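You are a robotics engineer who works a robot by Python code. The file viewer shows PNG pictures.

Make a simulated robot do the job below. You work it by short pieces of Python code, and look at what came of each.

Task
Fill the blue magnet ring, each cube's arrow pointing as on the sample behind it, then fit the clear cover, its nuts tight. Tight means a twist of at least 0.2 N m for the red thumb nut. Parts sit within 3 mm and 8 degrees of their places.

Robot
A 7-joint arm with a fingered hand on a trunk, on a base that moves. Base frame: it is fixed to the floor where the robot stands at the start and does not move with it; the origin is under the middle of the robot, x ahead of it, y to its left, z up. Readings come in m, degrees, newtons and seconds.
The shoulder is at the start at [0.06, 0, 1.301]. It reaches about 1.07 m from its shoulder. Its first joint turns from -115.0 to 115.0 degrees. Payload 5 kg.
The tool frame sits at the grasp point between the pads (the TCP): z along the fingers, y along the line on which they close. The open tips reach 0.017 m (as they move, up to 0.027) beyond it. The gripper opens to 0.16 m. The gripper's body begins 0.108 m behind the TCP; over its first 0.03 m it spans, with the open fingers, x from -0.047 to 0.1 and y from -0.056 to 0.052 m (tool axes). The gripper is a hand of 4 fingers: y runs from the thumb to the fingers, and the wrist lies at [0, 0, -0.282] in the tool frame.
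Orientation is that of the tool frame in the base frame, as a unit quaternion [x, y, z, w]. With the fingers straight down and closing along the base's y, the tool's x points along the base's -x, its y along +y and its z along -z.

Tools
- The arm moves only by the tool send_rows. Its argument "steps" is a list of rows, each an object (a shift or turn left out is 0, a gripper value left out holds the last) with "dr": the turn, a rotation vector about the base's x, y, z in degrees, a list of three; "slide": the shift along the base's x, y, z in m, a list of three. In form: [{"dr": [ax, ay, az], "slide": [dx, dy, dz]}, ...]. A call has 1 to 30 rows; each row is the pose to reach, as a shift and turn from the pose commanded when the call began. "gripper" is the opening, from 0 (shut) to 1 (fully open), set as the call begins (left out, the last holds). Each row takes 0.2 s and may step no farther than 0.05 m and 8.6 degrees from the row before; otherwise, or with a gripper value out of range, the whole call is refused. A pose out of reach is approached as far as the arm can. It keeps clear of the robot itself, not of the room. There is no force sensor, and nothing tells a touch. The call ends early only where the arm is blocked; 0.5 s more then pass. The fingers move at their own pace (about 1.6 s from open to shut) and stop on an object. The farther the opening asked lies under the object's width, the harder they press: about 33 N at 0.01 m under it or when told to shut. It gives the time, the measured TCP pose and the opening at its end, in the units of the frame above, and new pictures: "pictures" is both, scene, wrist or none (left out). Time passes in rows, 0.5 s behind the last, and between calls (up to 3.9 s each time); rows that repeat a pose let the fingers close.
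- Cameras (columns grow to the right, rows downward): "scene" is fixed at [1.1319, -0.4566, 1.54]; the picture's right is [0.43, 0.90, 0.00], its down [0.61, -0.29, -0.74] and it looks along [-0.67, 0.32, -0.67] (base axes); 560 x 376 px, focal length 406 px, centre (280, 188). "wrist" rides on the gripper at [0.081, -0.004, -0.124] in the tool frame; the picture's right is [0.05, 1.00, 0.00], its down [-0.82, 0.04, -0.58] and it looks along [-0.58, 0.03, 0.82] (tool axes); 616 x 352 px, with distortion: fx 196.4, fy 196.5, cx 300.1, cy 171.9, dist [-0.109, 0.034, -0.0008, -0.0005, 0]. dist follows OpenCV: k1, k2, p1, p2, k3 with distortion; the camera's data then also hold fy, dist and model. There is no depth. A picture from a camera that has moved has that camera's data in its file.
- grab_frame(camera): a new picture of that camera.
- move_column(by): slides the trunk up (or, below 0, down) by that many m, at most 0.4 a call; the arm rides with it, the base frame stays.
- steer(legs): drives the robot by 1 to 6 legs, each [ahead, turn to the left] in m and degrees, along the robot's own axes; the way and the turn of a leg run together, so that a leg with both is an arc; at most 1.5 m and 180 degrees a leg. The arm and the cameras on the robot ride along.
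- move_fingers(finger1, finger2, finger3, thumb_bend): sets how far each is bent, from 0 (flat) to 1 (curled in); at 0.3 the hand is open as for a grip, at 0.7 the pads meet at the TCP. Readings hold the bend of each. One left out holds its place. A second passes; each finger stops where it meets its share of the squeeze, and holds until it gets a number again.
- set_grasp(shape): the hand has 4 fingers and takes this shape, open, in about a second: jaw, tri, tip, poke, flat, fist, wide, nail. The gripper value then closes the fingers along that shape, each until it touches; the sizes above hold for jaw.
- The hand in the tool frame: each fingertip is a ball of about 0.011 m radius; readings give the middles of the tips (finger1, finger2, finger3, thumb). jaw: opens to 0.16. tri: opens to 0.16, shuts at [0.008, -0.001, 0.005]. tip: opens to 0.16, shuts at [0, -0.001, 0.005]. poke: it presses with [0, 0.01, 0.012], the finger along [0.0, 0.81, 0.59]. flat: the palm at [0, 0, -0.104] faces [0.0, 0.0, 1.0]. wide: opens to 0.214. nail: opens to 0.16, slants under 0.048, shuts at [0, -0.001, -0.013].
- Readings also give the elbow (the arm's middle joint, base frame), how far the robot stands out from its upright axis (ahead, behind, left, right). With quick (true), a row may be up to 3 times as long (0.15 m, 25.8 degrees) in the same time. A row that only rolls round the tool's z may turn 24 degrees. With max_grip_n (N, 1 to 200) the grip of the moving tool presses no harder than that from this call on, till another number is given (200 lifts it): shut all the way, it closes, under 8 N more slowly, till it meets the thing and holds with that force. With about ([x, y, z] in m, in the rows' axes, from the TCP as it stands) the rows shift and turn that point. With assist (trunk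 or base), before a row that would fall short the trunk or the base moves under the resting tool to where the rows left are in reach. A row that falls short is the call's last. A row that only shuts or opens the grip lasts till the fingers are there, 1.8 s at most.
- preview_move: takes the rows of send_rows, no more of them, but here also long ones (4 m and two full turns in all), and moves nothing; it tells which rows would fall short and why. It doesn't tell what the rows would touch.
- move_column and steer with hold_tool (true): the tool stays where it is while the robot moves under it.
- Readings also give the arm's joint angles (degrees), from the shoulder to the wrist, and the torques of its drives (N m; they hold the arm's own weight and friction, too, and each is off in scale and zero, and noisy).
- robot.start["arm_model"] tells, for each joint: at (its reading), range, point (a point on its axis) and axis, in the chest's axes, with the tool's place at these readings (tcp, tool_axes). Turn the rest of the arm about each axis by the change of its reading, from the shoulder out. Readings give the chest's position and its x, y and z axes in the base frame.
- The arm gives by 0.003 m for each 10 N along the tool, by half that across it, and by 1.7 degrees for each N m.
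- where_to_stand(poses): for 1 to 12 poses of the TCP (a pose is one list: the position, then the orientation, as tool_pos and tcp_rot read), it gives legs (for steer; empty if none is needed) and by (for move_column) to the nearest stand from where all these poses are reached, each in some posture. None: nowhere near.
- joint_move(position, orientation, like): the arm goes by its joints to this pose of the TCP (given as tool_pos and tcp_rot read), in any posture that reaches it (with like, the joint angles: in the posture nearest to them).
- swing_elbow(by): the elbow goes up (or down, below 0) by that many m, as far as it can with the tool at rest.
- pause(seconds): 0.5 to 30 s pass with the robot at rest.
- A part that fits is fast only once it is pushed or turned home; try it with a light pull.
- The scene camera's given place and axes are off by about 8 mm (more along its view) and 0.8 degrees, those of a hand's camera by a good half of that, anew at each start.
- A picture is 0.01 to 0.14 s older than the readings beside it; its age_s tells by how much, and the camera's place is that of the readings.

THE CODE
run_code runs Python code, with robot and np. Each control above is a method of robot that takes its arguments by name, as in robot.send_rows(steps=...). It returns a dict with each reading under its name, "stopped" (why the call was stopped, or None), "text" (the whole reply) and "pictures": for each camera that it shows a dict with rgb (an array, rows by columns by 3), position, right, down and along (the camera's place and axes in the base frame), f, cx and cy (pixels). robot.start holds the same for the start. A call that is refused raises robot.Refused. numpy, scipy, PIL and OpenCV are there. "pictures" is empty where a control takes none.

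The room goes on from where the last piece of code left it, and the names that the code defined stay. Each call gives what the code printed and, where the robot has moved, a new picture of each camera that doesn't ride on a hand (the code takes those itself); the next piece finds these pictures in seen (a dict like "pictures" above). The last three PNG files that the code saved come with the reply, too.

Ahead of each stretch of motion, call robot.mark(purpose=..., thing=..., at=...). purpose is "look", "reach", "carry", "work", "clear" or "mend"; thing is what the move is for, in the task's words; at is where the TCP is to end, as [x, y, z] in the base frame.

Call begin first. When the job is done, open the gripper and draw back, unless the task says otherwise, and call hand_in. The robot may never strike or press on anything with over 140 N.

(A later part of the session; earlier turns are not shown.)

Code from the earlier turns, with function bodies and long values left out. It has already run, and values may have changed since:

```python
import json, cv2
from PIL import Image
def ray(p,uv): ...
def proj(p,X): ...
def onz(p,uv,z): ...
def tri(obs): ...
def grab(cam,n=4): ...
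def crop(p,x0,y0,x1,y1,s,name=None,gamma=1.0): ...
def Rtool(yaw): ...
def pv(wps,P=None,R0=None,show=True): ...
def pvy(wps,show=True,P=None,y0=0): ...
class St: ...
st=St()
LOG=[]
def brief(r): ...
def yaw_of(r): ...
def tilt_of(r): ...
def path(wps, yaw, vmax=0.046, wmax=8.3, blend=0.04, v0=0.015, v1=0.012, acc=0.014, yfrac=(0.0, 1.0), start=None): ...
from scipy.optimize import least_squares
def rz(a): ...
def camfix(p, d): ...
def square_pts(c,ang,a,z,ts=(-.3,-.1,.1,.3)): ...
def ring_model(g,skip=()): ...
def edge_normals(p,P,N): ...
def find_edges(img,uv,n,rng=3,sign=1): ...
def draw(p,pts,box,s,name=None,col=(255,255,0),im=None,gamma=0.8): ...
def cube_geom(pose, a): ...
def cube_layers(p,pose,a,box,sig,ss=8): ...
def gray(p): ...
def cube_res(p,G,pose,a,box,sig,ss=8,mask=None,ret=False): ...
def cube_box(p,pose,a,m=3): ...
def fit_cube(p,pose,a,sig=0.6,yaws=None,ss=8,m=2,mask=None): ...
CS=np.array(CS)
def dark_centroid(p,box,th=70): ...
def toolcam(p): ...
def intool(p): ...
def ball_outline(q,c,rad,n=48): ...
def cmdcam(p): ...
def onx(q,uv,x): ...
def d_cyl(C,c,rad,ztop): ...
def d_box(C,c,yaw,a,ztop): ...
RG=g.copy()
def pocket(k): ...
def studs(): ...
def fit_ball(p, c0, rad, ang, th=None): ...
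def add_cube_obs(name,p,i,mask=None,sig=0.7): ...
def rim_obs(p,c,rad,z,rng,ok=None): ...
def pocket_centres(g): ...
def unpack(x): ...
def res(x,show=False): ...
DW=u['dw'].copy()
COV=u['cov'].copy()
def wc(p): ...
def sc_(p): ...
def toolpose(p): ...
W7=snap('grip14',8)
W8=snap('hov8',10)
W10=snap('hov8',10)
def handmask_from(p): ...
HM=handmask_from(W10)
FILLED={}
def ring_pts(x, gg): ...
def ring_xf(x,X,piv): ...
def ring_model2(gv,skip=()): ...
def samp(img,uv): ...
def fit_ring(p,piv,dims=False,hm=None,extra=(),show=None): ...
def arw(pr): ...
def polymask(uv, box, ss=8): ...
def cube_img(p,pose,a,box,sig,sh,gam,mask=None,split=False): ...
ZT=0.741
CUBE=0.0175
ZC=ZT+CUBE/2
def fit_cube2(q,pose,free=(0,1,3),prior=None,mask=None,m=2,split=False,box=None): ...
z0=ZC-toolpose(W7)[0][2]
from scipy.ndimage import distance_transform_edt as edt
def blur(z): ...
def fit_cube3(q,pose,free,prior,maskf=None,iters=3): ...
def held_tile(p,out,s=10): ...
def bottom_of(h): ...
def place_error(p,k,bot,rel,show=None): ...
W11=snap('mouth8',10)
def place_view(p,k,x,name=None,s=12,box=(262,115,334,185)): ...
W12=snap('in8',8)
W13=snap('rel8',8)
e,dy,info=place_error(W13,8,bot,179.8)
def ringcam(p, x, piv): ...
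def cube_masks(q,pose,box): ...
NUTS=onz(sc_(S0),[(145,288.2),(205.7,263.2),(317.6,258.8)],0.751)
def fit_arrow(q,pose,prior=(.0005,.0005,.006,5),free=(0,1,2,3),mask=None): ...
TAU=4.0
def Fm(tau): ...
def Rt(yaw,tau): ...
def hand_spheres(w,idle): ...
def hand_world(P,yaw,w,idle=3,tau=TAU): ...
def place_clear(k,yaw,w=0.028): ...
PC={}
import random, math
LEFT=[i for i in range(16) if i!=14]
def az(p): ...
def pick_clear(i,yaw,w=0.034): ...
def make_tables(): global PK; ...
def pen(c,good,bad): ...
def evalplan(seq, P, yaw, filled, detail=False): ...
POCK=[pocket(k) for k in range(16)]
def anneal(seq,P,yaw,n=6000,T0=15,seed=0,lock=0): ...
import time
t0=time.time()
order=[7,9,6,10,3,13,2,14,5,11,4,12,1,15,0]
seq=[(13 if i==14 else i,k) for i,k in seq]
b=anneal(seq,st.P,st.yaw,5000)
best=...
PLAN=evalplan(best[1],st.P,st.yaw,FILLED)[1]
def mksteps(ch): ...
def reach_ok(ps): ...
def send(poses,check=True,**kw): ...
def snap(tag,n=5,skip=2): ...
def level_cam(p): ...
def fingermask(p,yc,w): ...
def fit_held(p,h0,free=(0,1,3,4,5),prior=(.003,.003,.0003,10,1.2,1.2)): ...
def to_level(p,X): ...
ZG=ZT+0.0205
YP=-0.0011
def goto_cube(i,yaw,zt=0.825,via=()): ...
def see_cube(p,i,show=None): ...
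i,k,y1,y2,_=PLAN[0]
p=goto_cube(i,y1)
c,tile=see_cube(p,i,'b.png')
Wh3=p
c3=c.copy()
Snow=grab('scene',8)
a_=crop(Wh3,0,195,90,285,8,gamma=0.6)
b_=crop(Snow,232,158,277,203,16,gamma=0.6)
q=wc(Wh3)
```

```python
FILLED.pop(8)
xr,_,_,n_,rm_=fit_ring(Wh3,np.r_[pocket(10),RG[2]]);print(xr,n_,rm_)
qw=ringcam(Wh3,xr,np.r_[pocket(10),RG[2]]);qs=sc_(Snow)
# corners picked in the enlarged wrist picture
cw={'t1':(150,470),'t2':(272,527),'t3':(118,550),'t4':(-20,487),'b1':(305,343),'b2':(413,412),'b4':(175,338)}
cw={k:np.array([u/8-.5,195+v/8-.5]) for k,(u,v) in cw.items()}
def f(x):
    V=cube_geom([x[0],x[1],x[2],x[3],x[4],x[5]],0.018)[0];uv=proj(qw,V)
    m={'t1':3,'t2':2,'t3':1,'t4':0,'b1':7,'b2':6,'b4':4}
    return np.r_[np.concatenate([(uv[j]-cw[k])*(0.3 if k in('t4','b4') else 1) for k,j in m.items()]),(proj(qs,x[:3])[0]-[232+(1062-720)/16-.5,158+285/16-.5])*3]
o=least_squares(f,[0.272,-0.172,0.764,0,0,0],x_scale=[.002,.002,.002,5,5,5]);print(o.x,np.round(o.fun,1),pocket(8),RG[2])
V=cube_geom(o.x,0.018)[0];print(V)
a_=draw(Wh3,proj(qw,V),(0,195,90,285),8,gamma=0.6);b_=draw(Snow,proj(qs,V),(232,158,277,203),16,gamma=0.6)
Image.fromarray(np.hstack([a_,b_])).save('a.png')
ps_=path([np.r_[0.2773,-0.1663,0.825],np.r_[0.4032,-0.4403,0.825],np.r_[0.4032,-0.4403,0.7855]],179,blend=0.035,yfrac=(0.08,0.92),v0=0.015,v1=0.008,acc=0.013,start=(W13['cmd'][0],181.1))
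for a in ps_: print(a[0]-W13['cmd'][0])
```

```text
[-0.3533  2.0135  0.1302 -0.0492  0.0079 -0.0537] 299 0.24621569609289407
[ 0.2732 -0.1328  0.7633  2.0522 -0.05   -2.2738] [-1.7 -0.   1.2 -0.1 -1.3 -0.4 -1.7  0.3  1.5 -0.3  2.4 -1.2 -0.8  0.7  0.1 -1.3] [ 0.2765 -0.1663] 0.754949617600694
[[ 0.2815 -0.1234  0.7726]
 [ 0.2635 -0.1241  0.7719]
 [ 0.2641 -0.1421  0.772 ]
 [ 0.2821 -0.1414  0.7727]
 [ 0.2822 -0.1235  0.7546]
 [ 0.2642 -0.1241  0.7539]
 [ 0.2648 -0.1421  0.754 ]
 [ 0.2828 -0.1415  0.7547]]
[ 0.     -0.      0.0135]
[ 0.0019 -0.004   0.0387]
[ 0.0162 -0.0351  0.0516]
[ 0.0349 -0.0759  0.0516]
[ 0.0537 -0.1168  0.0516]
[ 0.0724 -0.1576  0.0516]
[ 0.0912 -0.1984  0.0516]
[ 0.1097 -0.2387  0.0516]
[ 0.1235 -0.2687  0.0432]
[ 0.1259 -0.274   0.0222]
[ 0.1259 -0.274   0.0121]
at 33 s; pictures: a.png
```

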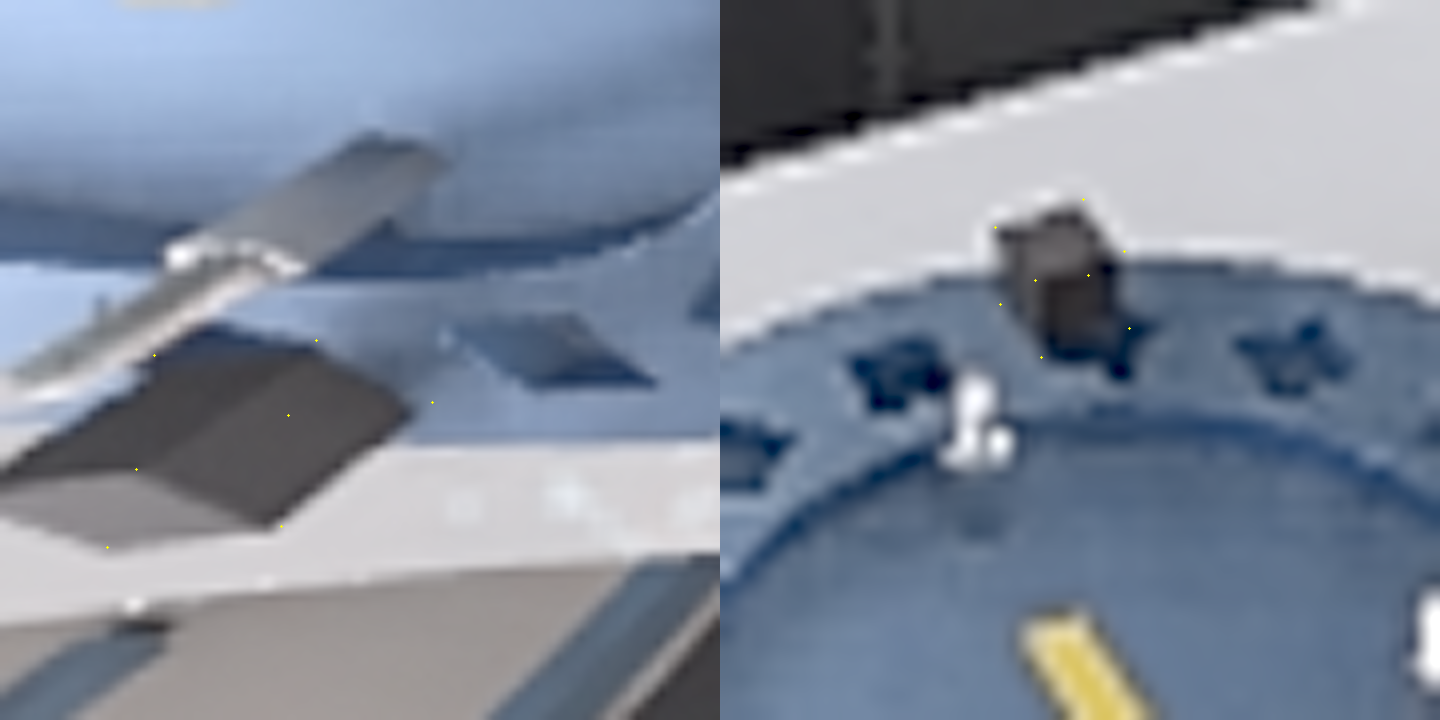

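```python
STRAY=np.r_[o.x[:4]]
def grasp_cube(p,c,zg=None,force=10):
    zg=ZG if zg is None else zg
    P,y,M=toolpose(p);rel=90*np.round((c[3]-y)/90);yt=c[3]-rel
    tgt=np.r_[c[:2]-rz(yt)@[0,YP],zg];cmd=tgt+(st.P-P);cy=yt+(st.yaw-y);z0=st.P[2]
    ps=[(np.r_[st.P[:2]*.2+cmd[:2]*.8,z0-0.005],cy),(np.r_[cmd[:2],z0*.4+cmd[2]*.6],cy),(cmd+[0,0,0.002],cy),(cmd,cy)]
    send(ps);r=send([(cmd,cy)],check=False,gripper=0.0,max_grip_n=force)
    p2=snap('grip');P2,y2,M2=toolpose(p2)
    zc=to_level(p2,c[:3])[2]
    h,rms=fit_held(p2,[0,YP,zc,rel%360,0,0],prior=(.003,.003,.0003,10,.5,.5))
    print('grip w',r['width'],'tcp err',np.round((P2-tgt)*1e3,1),round(y2-yt,1),'held',np.round(h*[1e3,1e3,1e3,1,1,1],2),round(rms,1),r['fingertips'][1],r['fingertips'][3])
    st.off=P2-st.P
    return p2,h
def held_tile(p,out,s=6):
    q=level_cam(p);V,A=cube_geom(out,CUBE);return draw(p,np.r_[proj(q,V),proj(q,A)],(262,112,334,182),s,gamma=0.7)
def carry_cube(k,h,yaw_hint,zt=0.822,via=(),gap=0.010):
    yaw=RG[3]+45*k-h[3];yaw+=360*np.round((yaw_hint-yaw)/360);assert abs(yaw-yaw_hint)<20
    b=bottom_of(h);hp=np.r_[pocket(k)+ROFF[:2]-rz(yaw)@b[:2],RG[2]+gap-b[2]]-OFFR
    robot.mark(purpose='carry',thing='magnet cube to its pocket in the blue magnet ring',at=[float(hp[0]),float(hp[1]),float(hp[2]-gap)])
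    ps=path([np.r_[st.P[:2],zt],*via,np.r_[hp[:2],zt],hp],yaw,blend=0.03,yfrac=(0.08,0.9),v0=0.012,v1=0.006,acc=0.011)
    r=send(ps);brief(r);return snap('hovp%d'%k)
def place_error(p,k,h):
    piv=np.r_[pocket(k),RG[2]];x,_,sd,n,rms=fit_ring(p,piv)
    P,y,M=toolpose(p);b=P+M@Fm(p['tau']).T@bottom_of(h);pk=piv+x[:3]*1e-3
    dy=(RG[3]+x[3]+45*k-(y+h[3])+180)%360-180
    Pr=P-x[:3]*1e-3
    print('  pocket',k,'err mm',np.round((pk-b)*1e3,2),'(level',np.round(rz(-y)@(pk-b)[:2]*1e3,2),') dyaw %.2f'%dy,'| ring',np.round(x,2),n,round(rms,2),'sd',np.round(sd[:4],2),'| true-cmd',np.round((Pr-p['cmd'][0])*1e3,2))
    return pk-b,dy,x
ROFF=np.zeros(3);OFFR=np.array([-0.0005,-0.001,-0.0015])
p2,h=grasp_cube(Wh3,c3);t1=held_tile(p2,h)
HM0=HM.copy()
p3=carry_cube(13,h,136)
h2,rms=fit_held(p3,h);print(np.round(h2*[1e3,1e3,1e3,1,1,1],2),rms,st.last['fingertips'])
e,dy,x=place_error(p3,13,h2)
Image.fromarray(np.hstack([t1,held_tile(p3,h2),place_view(p3,13,x,s=6,box=(262,112,334,182))])).save('b.png');crop(p3,0,0,616,352,2,'a.png')
```

```text
grip w 0.015 tcp err [ 0.8  0.5 -0.2] -0.1 held [  0.14   0.21 -11.58  89.09  -0.15   3.53] 9.3 [0.0002, 0.0181, 0.0051] [0.0, -0.0193, 0.0037]
t 37.7 pos [0.4095, -0.2506, 0.7846] yaw 136.92 tilt [-2.9  -2.67] w 0.0149 q [56.2, 62.4, 24.5, 115.3, -87.8, 30.1, 160.3] stopped None
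[ -0.08  -0.1  -11.58  87.37  -2.76   2.89] 7.39988747971882 [[0.0305, 0.0936, 0.0038], [0.0002, 0.0181, 0.0051], [-0.0303, 0.0936, 0.0046], [0.0, -0.0193, 0.0037]]
  pocket 13 err mm [ 0.49  0.26 -9.46] (level [-0.18 -0.53] ) dyaw 1.70 | ring [ 0.24  1.11  0.48  0.01  0.07 -0.01] 126 0.17 sd [0.13 0.27 0.52 0.1 ] | true-cmd [-1.52 -1.8  -2.05]
at 38 s; pictures: scene, b.png, a.png
```

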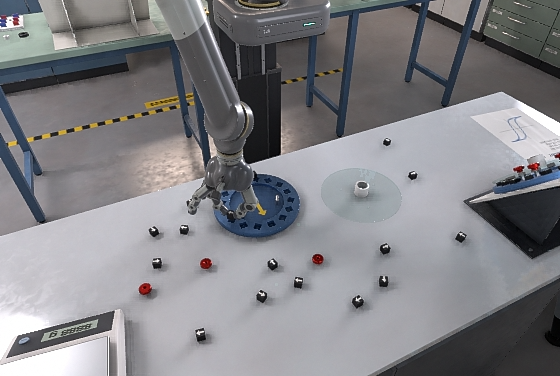

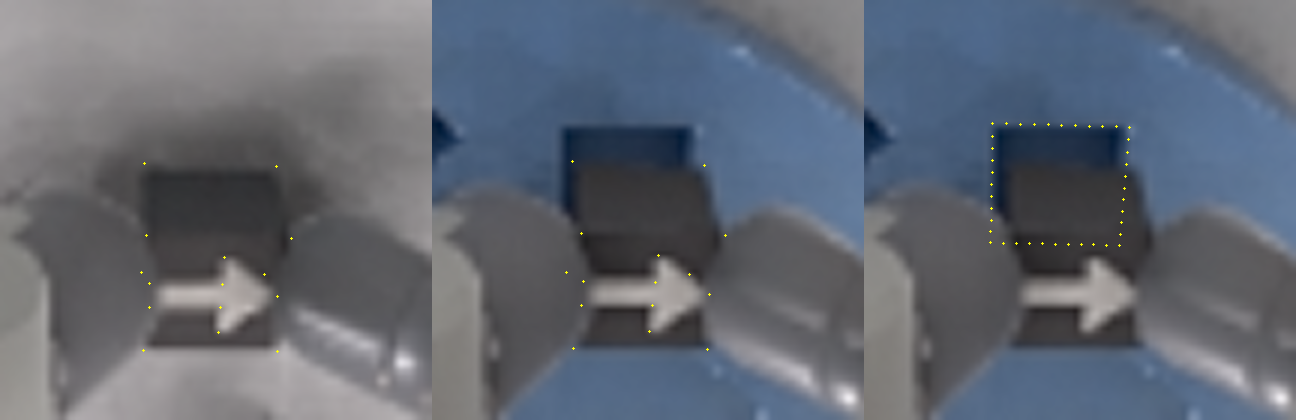

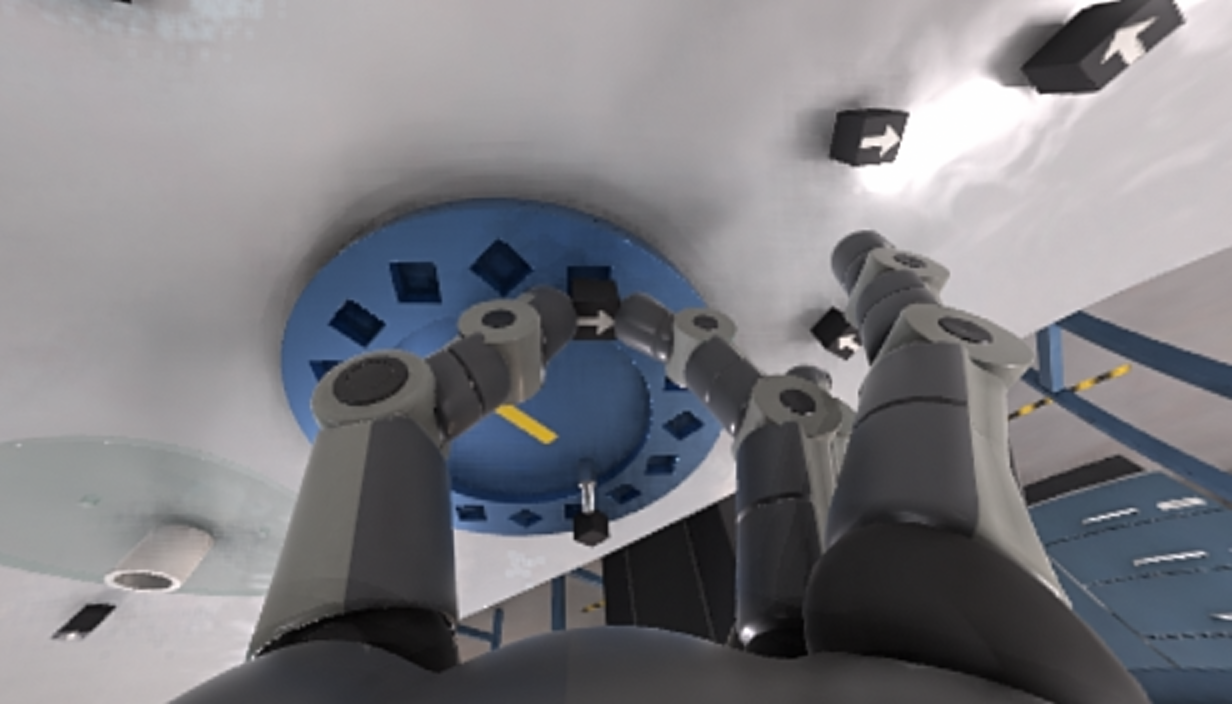

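```python
def make_hm():
    m=np.zeros((352,616),np.uint8)
    polys=[[(284,139),(309,139),(312,146),(322,145),(335,154),(352,153),(366,160),(366,172),(378,186),(400,182),(415,182),(425,160),(414,135),(420,116),(440,113),(480,122),(520,150),(560,175),(616,352),(362,352),(366,222),(350,200),(335,182),(310,172),(284,172),(270,185),(268,198),(222,225),(230,310),(230,352),(100,352),(152,205),(160,180),(185,173),(212,180),(226,166),(230,151),(250,146),(268,142)],
           [(200,310),(400,310),(400,352),(200,352)],[(200,146),(270,140),(270,175),(200,180)],[(335,150),(385,152),(385,190),(335,180)],[(135,180),(200,170),(200,230),(135,230)]]
    for x in polys: cv2.fillPoly(m,[np.array(x,np.int32)],1)
    return cv2.dilate(m,np.ones((5,5),np.uint8))
HM=make_hm()
def fit_cube3(q,pose,free,prior,maskf=None,iters=3):
    pose=np.r_[pose,np.zeros(6-len(pose))];p0=pose.copy();s=np.array([1e-3,1e-3,1e-3,3,3,3]);free=list(free)
    for it in range(iters):
        box=cube_box(q,pose,CUBE,5);x0,y0,x1,y1=box;I=q['rgb'][y0:y1,x0:x1].astype(float)
        mk=np.ones(I.shape[:2],bool) if maskf is None else maskf(pose)[y0:y1,x0:x1]>0
        dist=edt(cube_masks(q,pose,box)[0]<.5);mg=3.0 if it==0 and iters>1 else 1.9
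        src=(dist>mg)&mk;idx=edt(~src,return_distances=False,return_indices=True);bg=I[idx[0],idx[1]]
        w=((dist<=mg+1)&mk).ravel();yy=np.linspace(-1,1,I.shape[0])[:,None]
        def f(x):
            ps_=pose.copy();ps_[free]+=x*s[free];m,t,ar=cube_masks(q,ps_,box)
            Bm=np.stack([blur(z) for z in (m,t,ar,(m-t)*yy)],-1).reshape(-1,4)[w]
            y=np.stack([(I[...,c]-blur(bg[...,c]*(1-m))).ravel()[w] for c in (0,2)],1)
            c=np.linalg.lstsq(Bm,y,rcond=None)[0]
            return np.r_[(Bm@c-y).ravel()/45.,((ps_-p0)/np.array(prior))[free]]
        n=len(free);jac=lambda x:np.stack([(f(x+e*.12)-f(x-e*.12))/.24 for e in np.eye(n)],1)
        o=least_squares(f,np.zeros(n),jac,max_nfev=8,loss='soft_l1',f_scale=1.);pose[free]+=o.x*s[free]
    return pose,float(np.sqrt(np.mean(o.fun**2))*45)
S6=[1e3,1e3,1e3,1,1,1]
for nm,pp,h0 in (('W7',W7,[0,-.001,z0,180,0,0]),('W8',W8,[0,-.001,z0,180,0,0]),('W10',W10,[0,-.001,z0,180,0,0]),('W11',W11,[0,-.001,z0,180,0,0]),('W12',W12,[0,-.001,z0,180,0,0]),('p2',p2,[0,0,h[2],90,0,0]),('p3',p3,[0,0,h[2],90,0,0])):
    a1,r1=fit_held(pp,h0,(0,1,3));a2,r2=fit_held(pp,h0,prior=(.003,.003,.0003,10,2,2));a3,r3=fit_arrow(level_cam(pp),a1,(.003,.003,1,10),(0,1,3),fingermask(pp,a1[1],0.016))
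    print(nm,np.round(a1*S6,2)[[0,1,3]],round(r1,1),'|',np.round(a2*S6,2)[[0,1,3,4,5]],round(r2,1),'| arrow',np.round(a3*S6,2)[[0,1,3]])
x,_,sd,n,rms=fit_ring(p3,np.r_[pocket(13),RG[2]],show='a.png');print(x,sd,n,rms)
crop(p3,270,120,325,185,16,'b.png',gamma=0.55)
```

```text
W7 [ -0.34  -1.18 180.2 ] 7.0 | [ -0.33  -1.3  179.93  -0.79  -0.14] 6.9 | arrow [ -0.39  -1.17 179.89]
W8 [  0.02  -1.66 179.9 ] 9.3 | [  0.    -1.73 179.51  -0.69   0.24] 9.2 | arrow [  0.14  -1.65 179.23]
W10 [  0.14  -0.96 180.57] 10.5 | [ -0.14  -1.33 179.78  -2.86   2.52] 8.7 | arrow [  0.55  -0.87 179.27]
W11 [  0.19  -0.87 179.98] 8.2 | [  0.35  -1.12 179.14  -1.93  -0.75] 8.1 | arrow [  0.2   -0.83 179.48]
W12 [  0.3   -0.9  180.06] 8.6 | [  0.62  -1.25 179.9   -2.3   -2.15] 8.1 | arrow [  0.22  -0.88 179.61]
p2 [ 0.52  0.16 89.17] 8.7 | [ 0.03  0.16 88.57 -0.73  4.64] 7.0 | arrow [ 0.79  0.13 88.6 ]
p3 [ 0.3   0.3  88.59] 6.5 | [ 0.13  0.17 88.16 -1.07  1.34] 6.5 | arrow [ 0.39  0.34 87.45]
[ 0.2538  1.146   0.4788  0.0393  0.1074 -0.0129] [0.0978 0.1264 0.2321 0.0621 0.0976 0.0839] 411 0.1614615345727971
at 38 s; pictures: a.png, b.png
```

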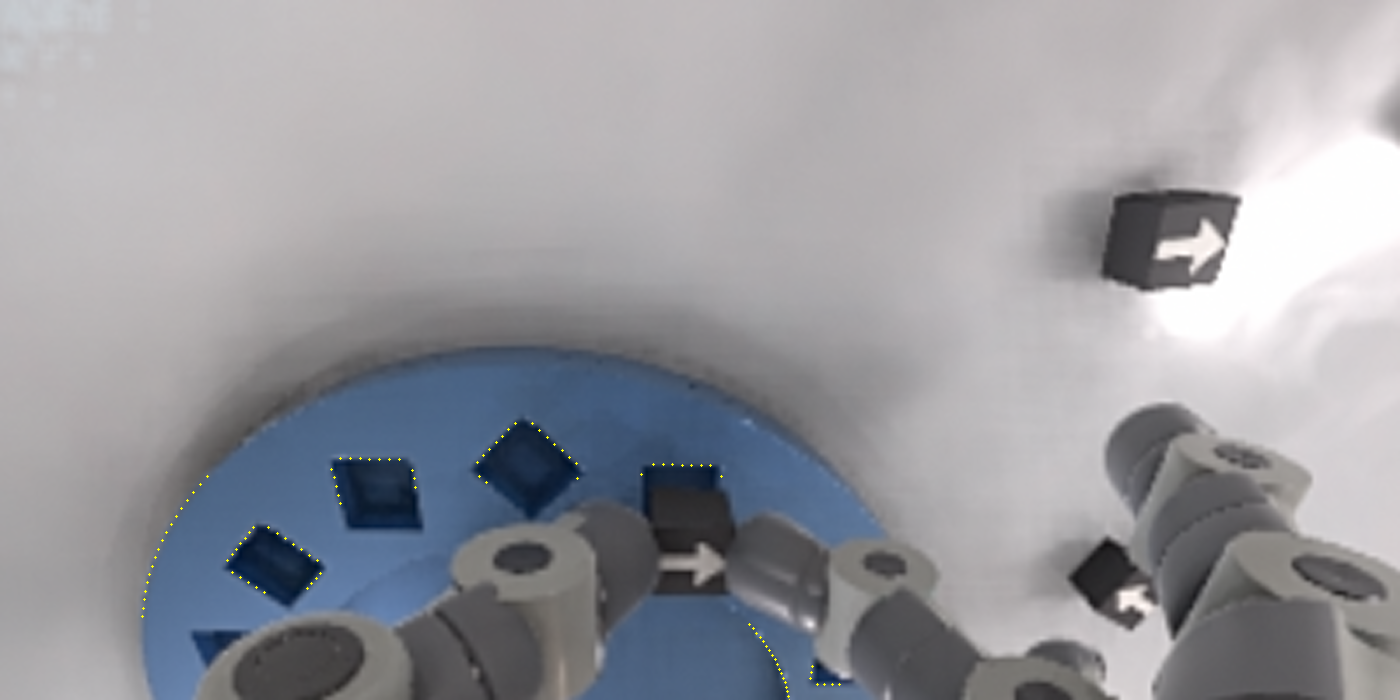

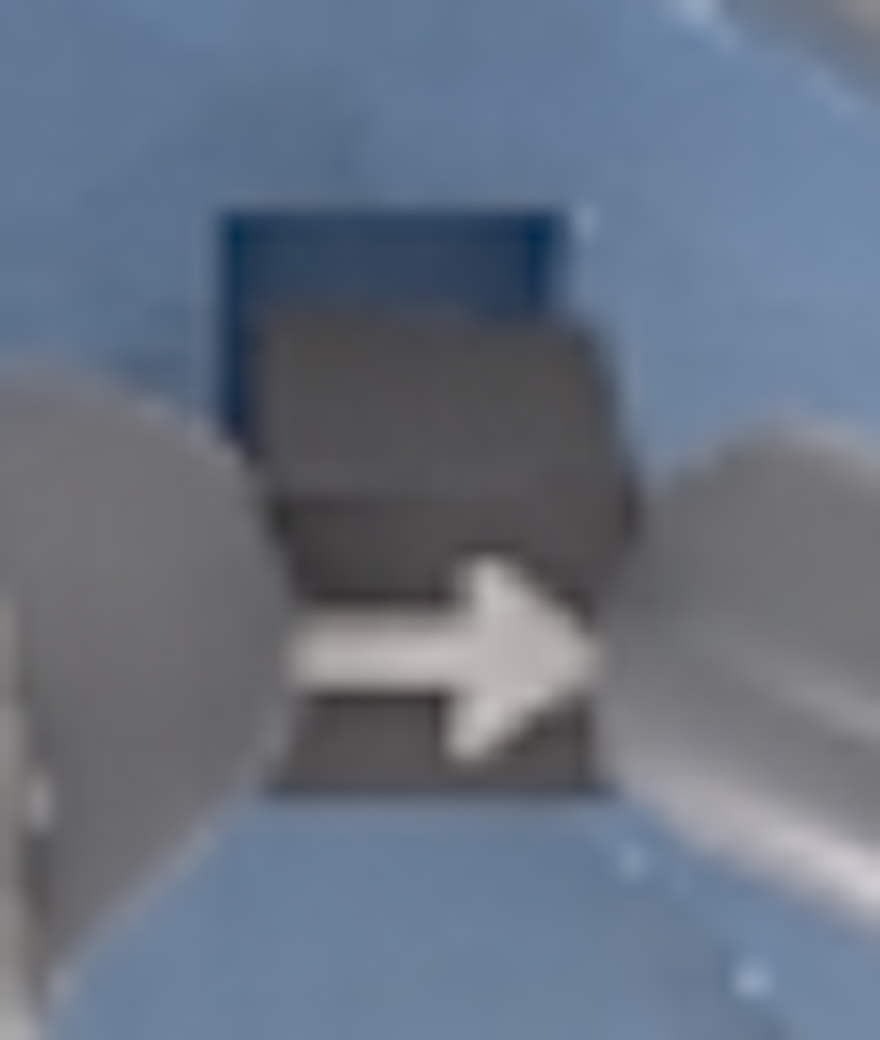

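```python
def held_now(p,h):
    a,rms=fit_held(p,h,prior=(.002,.002,.0003,5,0.8,0.6));return a,rms
h=np.array([0.0003,0.0002,h[2],88.6,0,0])
h2,rms=held_now(p3,h);print(np.round(h2*S6,2),rms)
e,dy,x=place_error(p3,13,h2)
t1=st.P+e+[0,0,0.0015];yy=st.yaw+dy
r=send([(np.r_[t1[:2],st.P[2]-0.003],yy),(t1+[0,0,0.0015],yy),(t1,yy)]);brief(r)
p4=snap('mouth13');h3,rms=held_now(p4,h2);print(np.round(h3*S6,2),rms)
e,dy,x=place_error(p4,13,(h2+h3)/2)
place_view(p4,13,x,'a.png',s=14,box=(270,120,325,185))
```

```text
[  0.27   0.26 -11.58  88.35  -0.31   0.26] 6.450359663516807
  pocket 13 err mm [ 1.56  0.31 -9.44] (level [-0.93 -1.3 ] ) dyaw 0.75 | ring [ 0.25  1.15  0.48  0.04  0.11 -0.01] 411 0.16 sd [0.1  0.13 0.23 0.06] | true-cmd [-1.54 -1.83 -2.05]
t 38.6 pos [0.4115, -0.2504, 0.7771] yaw 137.38 tilt [-3.   -2.64] w 0.0149 q [55.6, 63.5, 23.9, 114.4, -88.4, 29.7, 160.5] stopped None
[  0.16   0.25 -11.58  88.29  -0.54   0.83] 6.575101970205772
  pocket 13 err mm [-0.46  0.39 -1.1 ] (level [0.6  0.02] ) dyaw 0.14 | ring [-0.08  1.53  0.35  0.07 -0.03 -0.08] 393 0.17 sd [0.11 0.13 0.21 0.07] | true-cmd [-1.12 -2.17 -2.44]
at 39 s; pictures: scene, a.png
```

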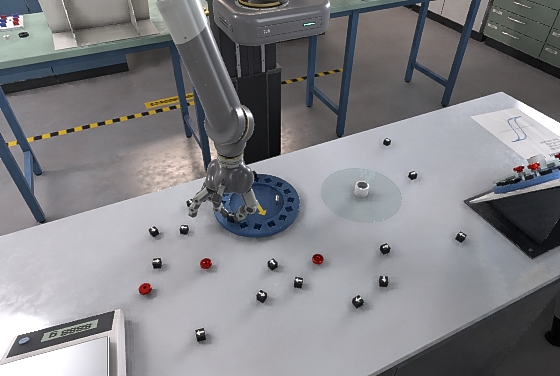

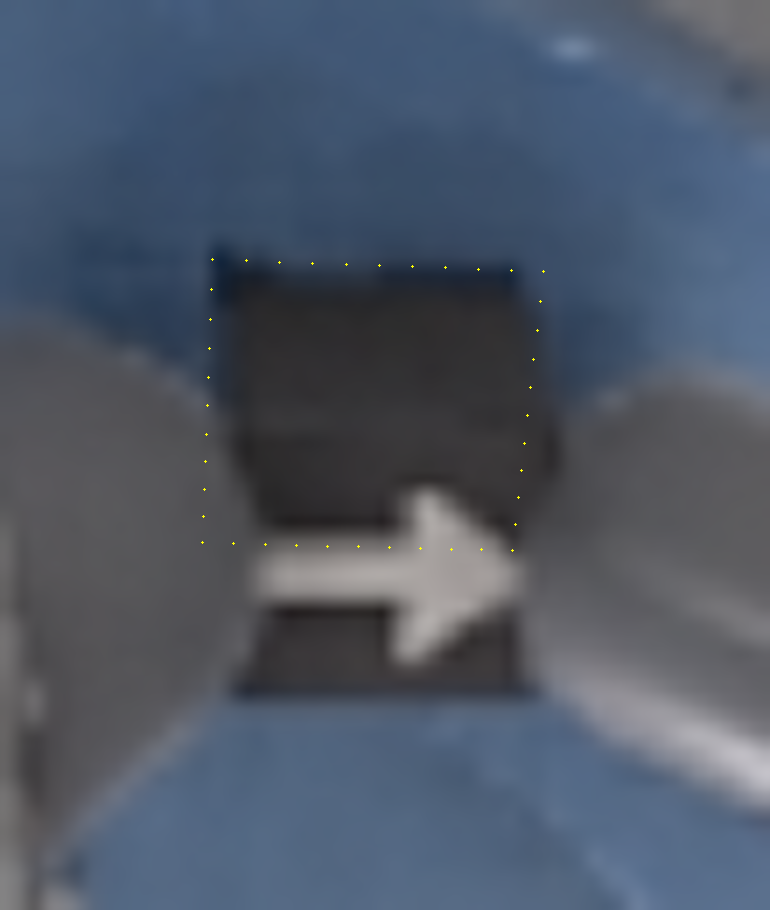

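```python
t1=st.P+np.r_[rz(st.yaw)@[0.00035,-0.00015],0];gap=-e[2]
r=send([(t1+[0,0,-0.0003],st.yaw),(t1+[0,0,-gap-0.0003],st.yaw),(t1+[0,0,-gap-0.0017],st.yaw)]);brief(r)
p5=snap('in13');h4,rms=held_now(p5,h2);print(np.round(h4*S6,2),rms)
e,dy,x=place_error(p5,13,(h2+h3)/2)
place_view(p5,13,x,'a.png',s=14,box=(270,120,325,185));print(r['joint torques'],p4['read']['joint torques'])
```

```text
t 39.4 pos [0.4123, -0.2511, 0.7755] yaw 137.53 tilt [-2.84 -2.58] w 0.0149 q [55.6, 63.6, 23.8, 114.3, -88.5, 29.5, 160.7] stopped None
[  0.29   0.37 -11.58  87.91  -0.38   0.53] 7.217534636329643
  pocket 13 err mm [-0.41  0.48 -0.44] (level [ 0.63 -0.08] ) dyaw 0.24 | ring [0.33 1.14 0.19 0.07 0.09 0.03] 391 0.15 sd [0.11 0.13 0.21 0.07] | true-cmd [-1.05 -2.61 -0.3 ]
[1.42, -27.8, 4.46, -2.84, 0.01, 0.01, 0.07] [1.2, -29.78, 4.55, -2.82, 0.02, 0.11, 0.06]
at 39 s; pictures: scene, a.png
```

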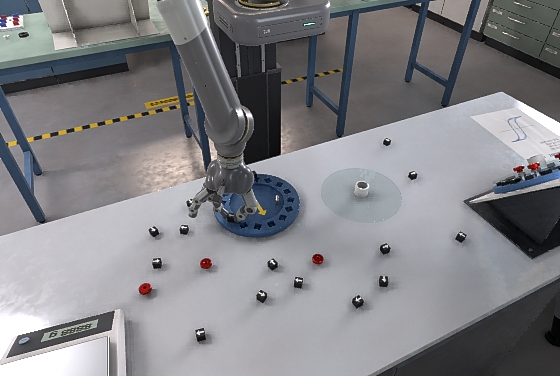

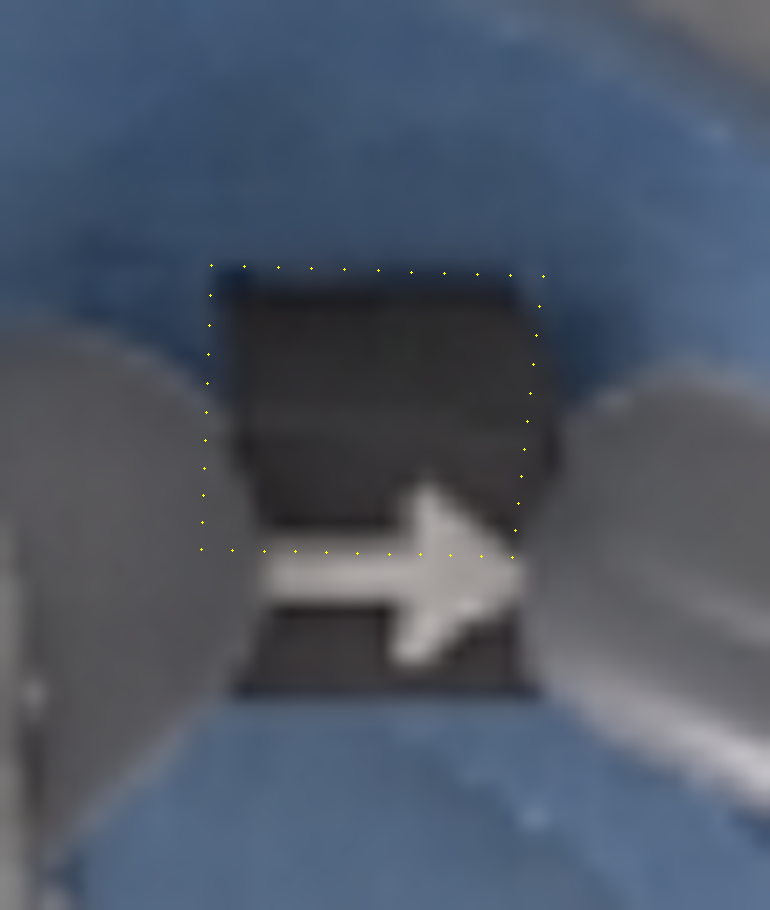

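```python
t1=st.P+np.r_[rz(st.yaw)@[0.0007,-0.0001],0]
r=send([(st.P+[0,0,0.0012],st.yaw),(t1+[0,0,0.0012],st.yaw),(t1+[0,0,0.0004],st.yaw)]);brief(r)
p6=snap('in13');h4,rms=held_now(p6,h2);print(np.round(h4*S6,2),rms)
e,dy,x=place_error(p6,13,(h2+h3)/2)
place_view(p6,13,x,'a.png',s=14,box=(270,120,325,185));print(r['joint torques'])
```

```text
t 40.1 pos [0.4123, -0.2511, 0.7755] yaw 137.54 tilt [-2.74 -2.62] w 0.0149 q [55.6, 63.6, 23.8, 114.4, -88.5, 29.5, 160.6] stopped None
[  0.27   0.39 -11.58  88.07  -0.33   0.52] 7.012021249822817
  pocket 13 err mm [-0.46  0.51 -0.46] (level [ 0.68 -0.07] ) dyaw 0.25 | ring [0.29 1.16 0.15 0.08 0.1  0.04] 392 0.16 sd [0.11 0.13 0.21 0.07] | true-cmd [-0.57 -3.19 -0.68]
[1.29, -27.87, 4.67, -2.78, 0.09, 0.16, 0.07]
at 40 s; pictures: scene, a.png
```

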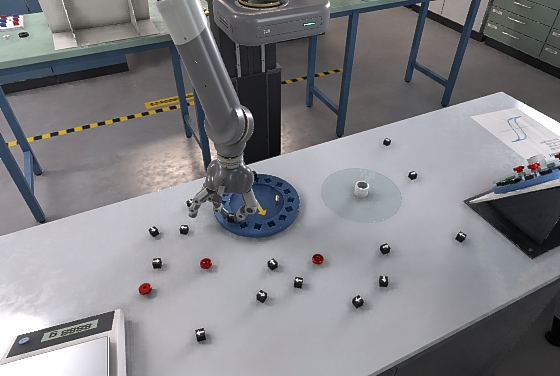

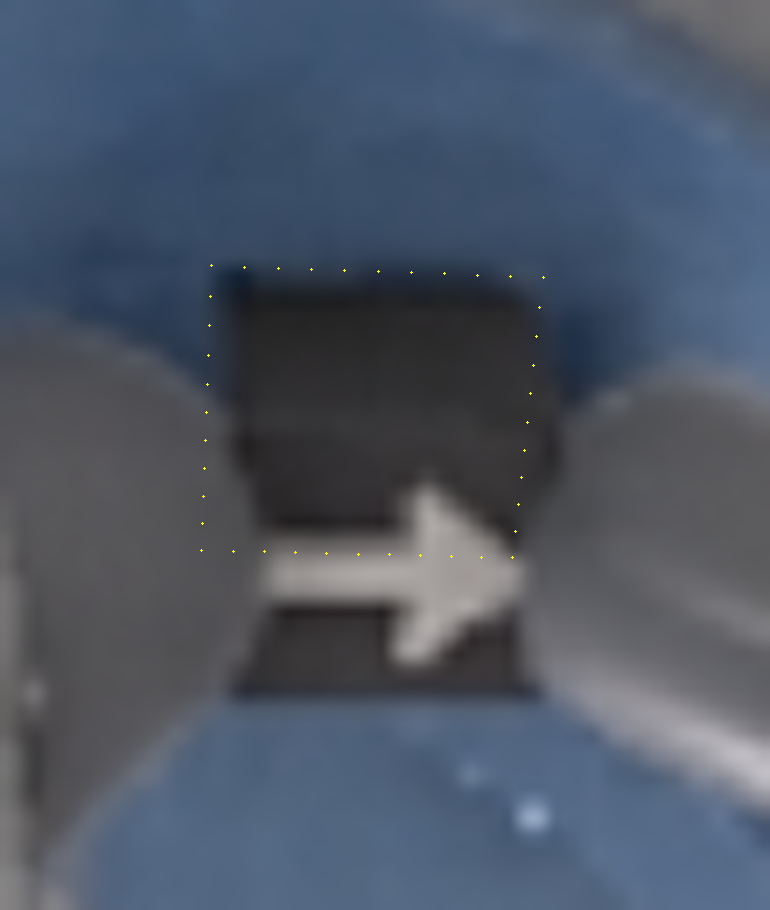

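```python
def wall_fit(p,piv,rad,sgn,z0,chan=0):
    x,_,sd,n,rms=fit_ring(p,piv);q=ringcam(p,x,piv)
    t=np.radians(np.arange(0,360,1.));N=np.c_[np.cos(t),np.sin(t),0*t];z=z0
    for it in range(3):
        P=np.c_[RG[:2]+N[:,:2]*rad,np.full(len(t),z)];v=q['position']-P;face=sgn*np.sum(v*N,1)/np.linalg.norm(v,axis=1)
        uv,nn=edge_normals(q,P,N);img=p['rgb'][...,0]-0.6*p['rgb'][...,2]
        e,w=find_edges(img,uv,nn,3,1);ok=(face>0.15)&(w>4)&(samp(HM*1.,e)<.01)
        f=lambda y:np.sum((proj(q,np.c_[P[ok,:2],np.full(ok.sum(),y[0])])-e[ok])*nn[ok],1)
        o=least_squares(f,[z],loss='soft_l1',f_scale=.3,x_scale=1e-3);z=o.x[0]
    return z,ok.sum(),np.std(o.fun),x[2],q,uv[ok]
ims=[]
for nm,pp,k_ in (('Wh3',Wh3,12),('p3',p3,13),('p6',p6,13),('W8',W8,4)):
    o_=wall_fit(pp,np.r_[pocket(k_),RG[2]],0.120,1,0.741);print(nm,o_[:4])
    if nm in('Wh3','p3'): ims.append(draw(pp,o_[5],(0,50,180,230) if nm=='Wh3' else (170,80,350,260),4.5,gamma=0.7))
Image.fromarray(np.hstack(ims)).save('a.png')
x,_,sd,n,rms=fit_ring(Wh3,np.r_[pocket(12),RG[2]]);q=ringcam(Wh3,x,np.r_[pocket(12),RG[2]]);im=None
for dz,col in ((0,(255,255,0)),(0.006,(255,0,0)),(0.010,(0,255,0))):
    P=sum([square_pts(pocket(k),RG[3]+45*k,0.019,RG[2]-dz,ts=np.linspace(-.5,.5,9))[0] for k in (13,12)],[])
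    im=draw(Wh3,proj(q,np.array(P)),(35,112,125,192),12,col=col,im=im,gamma=0.6)
Image.fromarray(im).save('b.png')
crop(p6,200,115,400,215,7,'c.png',gamma=0.6)
```

```text
Wh3 (np.float64(0.7395254721364719), np.int64(55), np.float64(0.11199183840140854), np.float64(0.12158137954169054))
p3 (np.float64(0.7390714009397916), np.int64(56), np.float64(0.2762335753160367), np.float64(0.4787671605929859))
p6 (np.float64(0.7389179705932941), np.int64(59), np.float64(0.2699002501790907), np.float64(0.15295065945390648))
W8 (np.float64(0.7391684026053781), np.int64(55), np.float64(0.2773927161282663), np.float64(0.25160750932915793))
at 40 s; pictures: a.png, b.png, c.png
```

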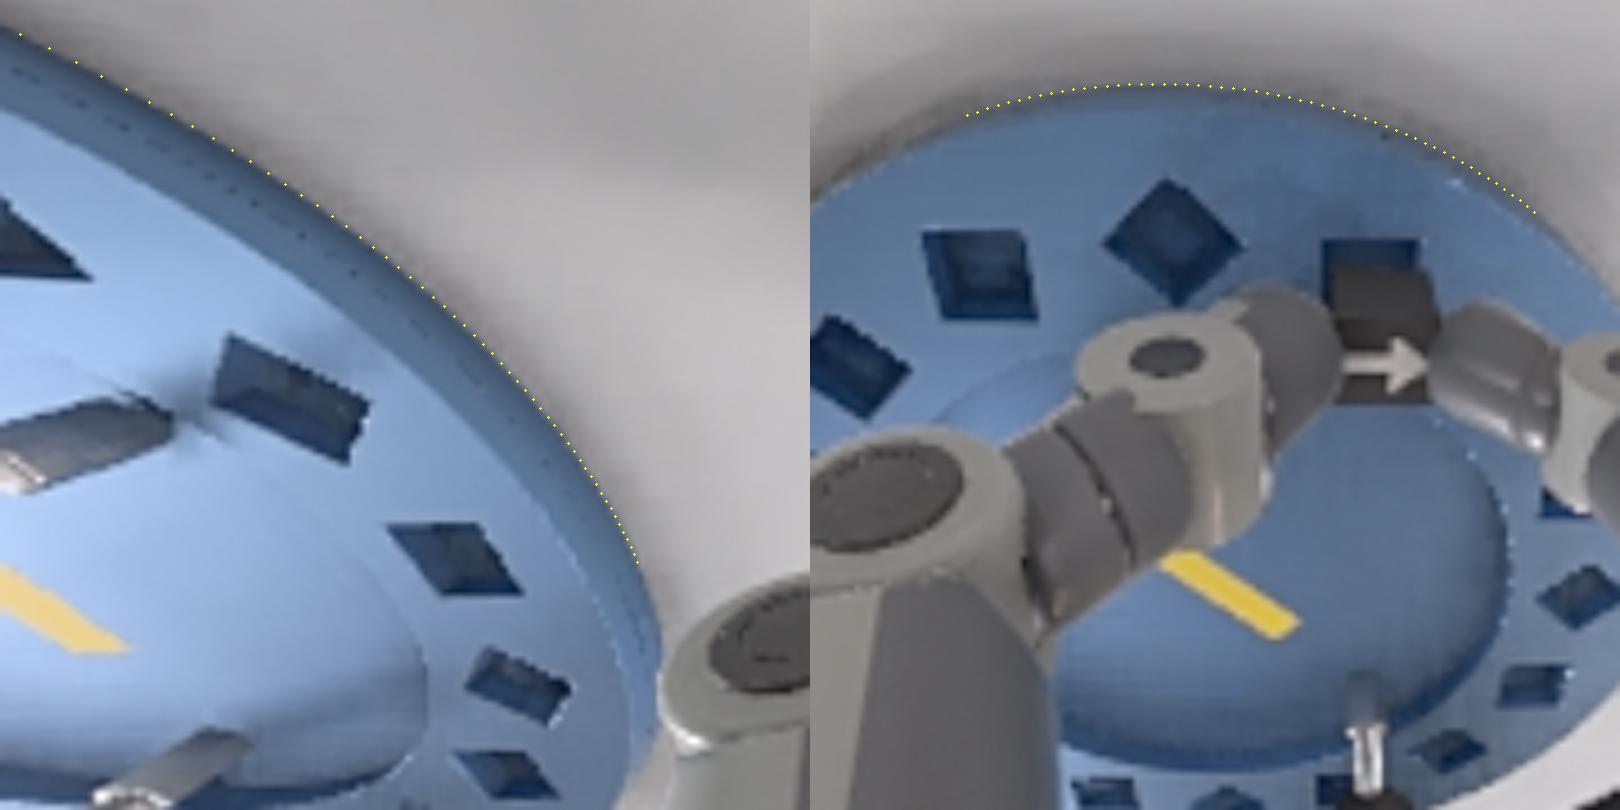

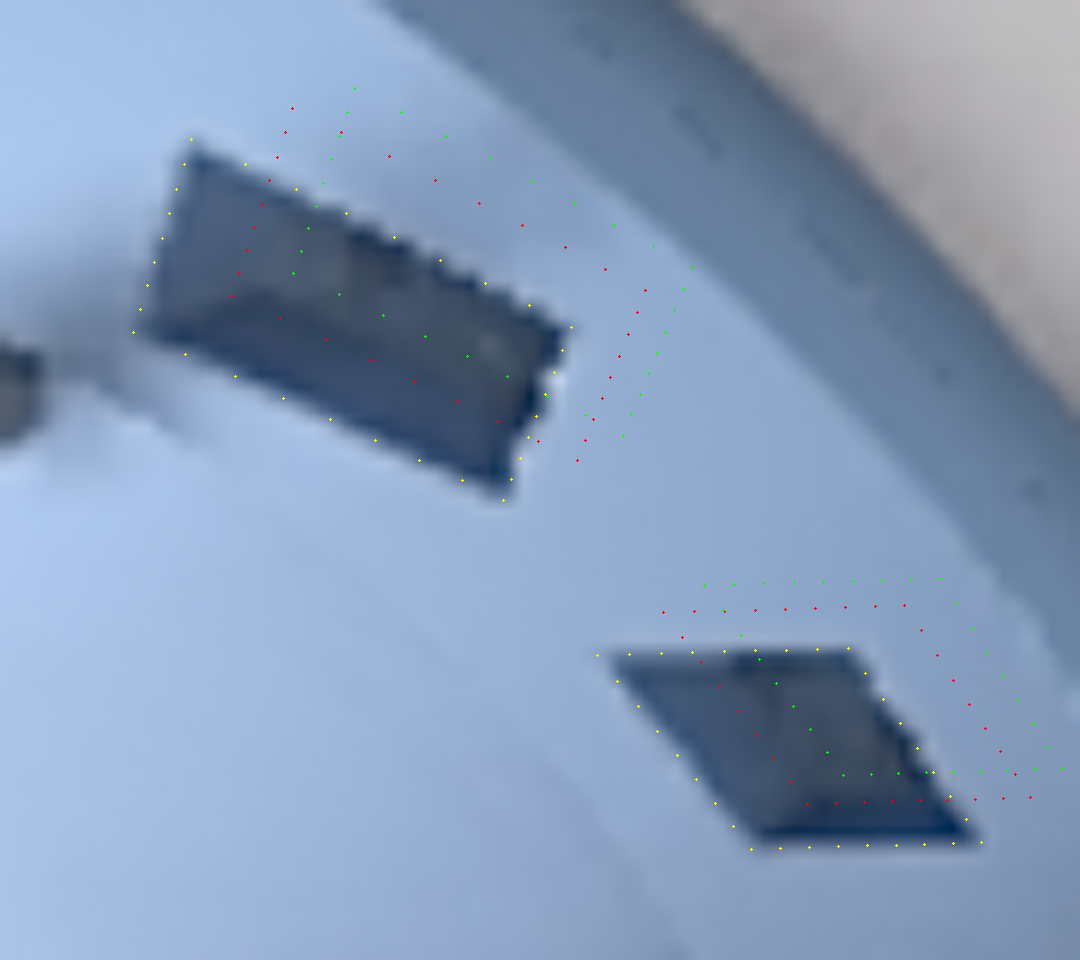

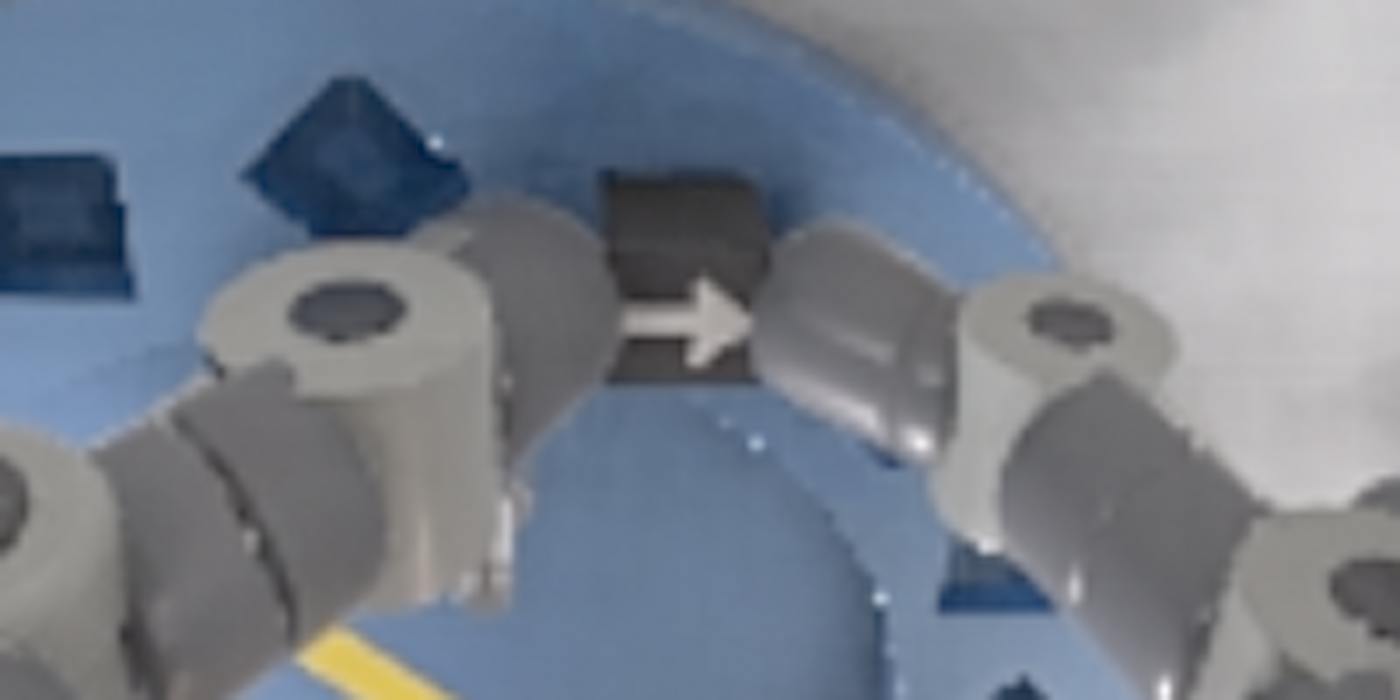

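```python
robot.mark(purpose='clear',thing='magnet cube',at=[float(v) for v in st.P+[0,0,0.05]])
t1=st.P-np.r_[rz(st.yaw)@[0.0007,-0.0001],0]+[0,0,0.0008]
r=send([(t1,st.yaw)],gripper=0.16);brief(r);print(r['fingertips'])
p7=snap('rel13',6,6)
e,dy,x=place_error(p7,13,(h2+h3)/2)
q=ringcam(p7,x,np.r_[pocket(13),RG[2]]);q['clip']=True
out,rms=fit_cube3(q,[*pocket(13),RG[2]+0.001,RG[3]+45*13],(0,1,2,3,4,5),[.0007,.0007,.01,5,15,15],lambda pose:fingermask(p7,-0.001,r['width']-0.002));print((out[:3]-[*pocket(13),RG[2]])*1e3,out[3:]-[45*13,0,0],rms)
place_view(p7,13,x,'a.png',s=12,box=(260,115,335,185))
Snow=grab('scene',6);crop(Snow,200,165,300,245,10,'b.png',gamma=0.7)
```

```text
t 40.8 pos [0.4122, -0.2514, 0.7752] yaw 137.39 tilt [-2.89 -2.68] w 0.0195 q [55.6, 63.6, 23.8, 114.3, -88.5, 29.5, 160.7] stopped None
[[0.0305, 0.0936, 0.0038], [-0.0006, 0.02, 0.0063], [-0.0303, 0.0936, 0.0046], [-0.0003, -0.0205, 0.004]]
  pocket 13 err mm [-0.23  0.69 -0.08] (level [ 0.64 -0.35] ) dyaw 0.24 | ring [0.34 1.   0.25 0.05 0.07 0.03] 394 0.16 sd [0.11 0.13 0.21 0.07] | true-cmd [-1.23 -2.82 -1.86]
[-0.6436 -0.5855  1.941 ] [ 0.7153  0.1797 -5.1252] 8.165386483188977
at 41 s; pictures: scene, a.png, b.png
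```

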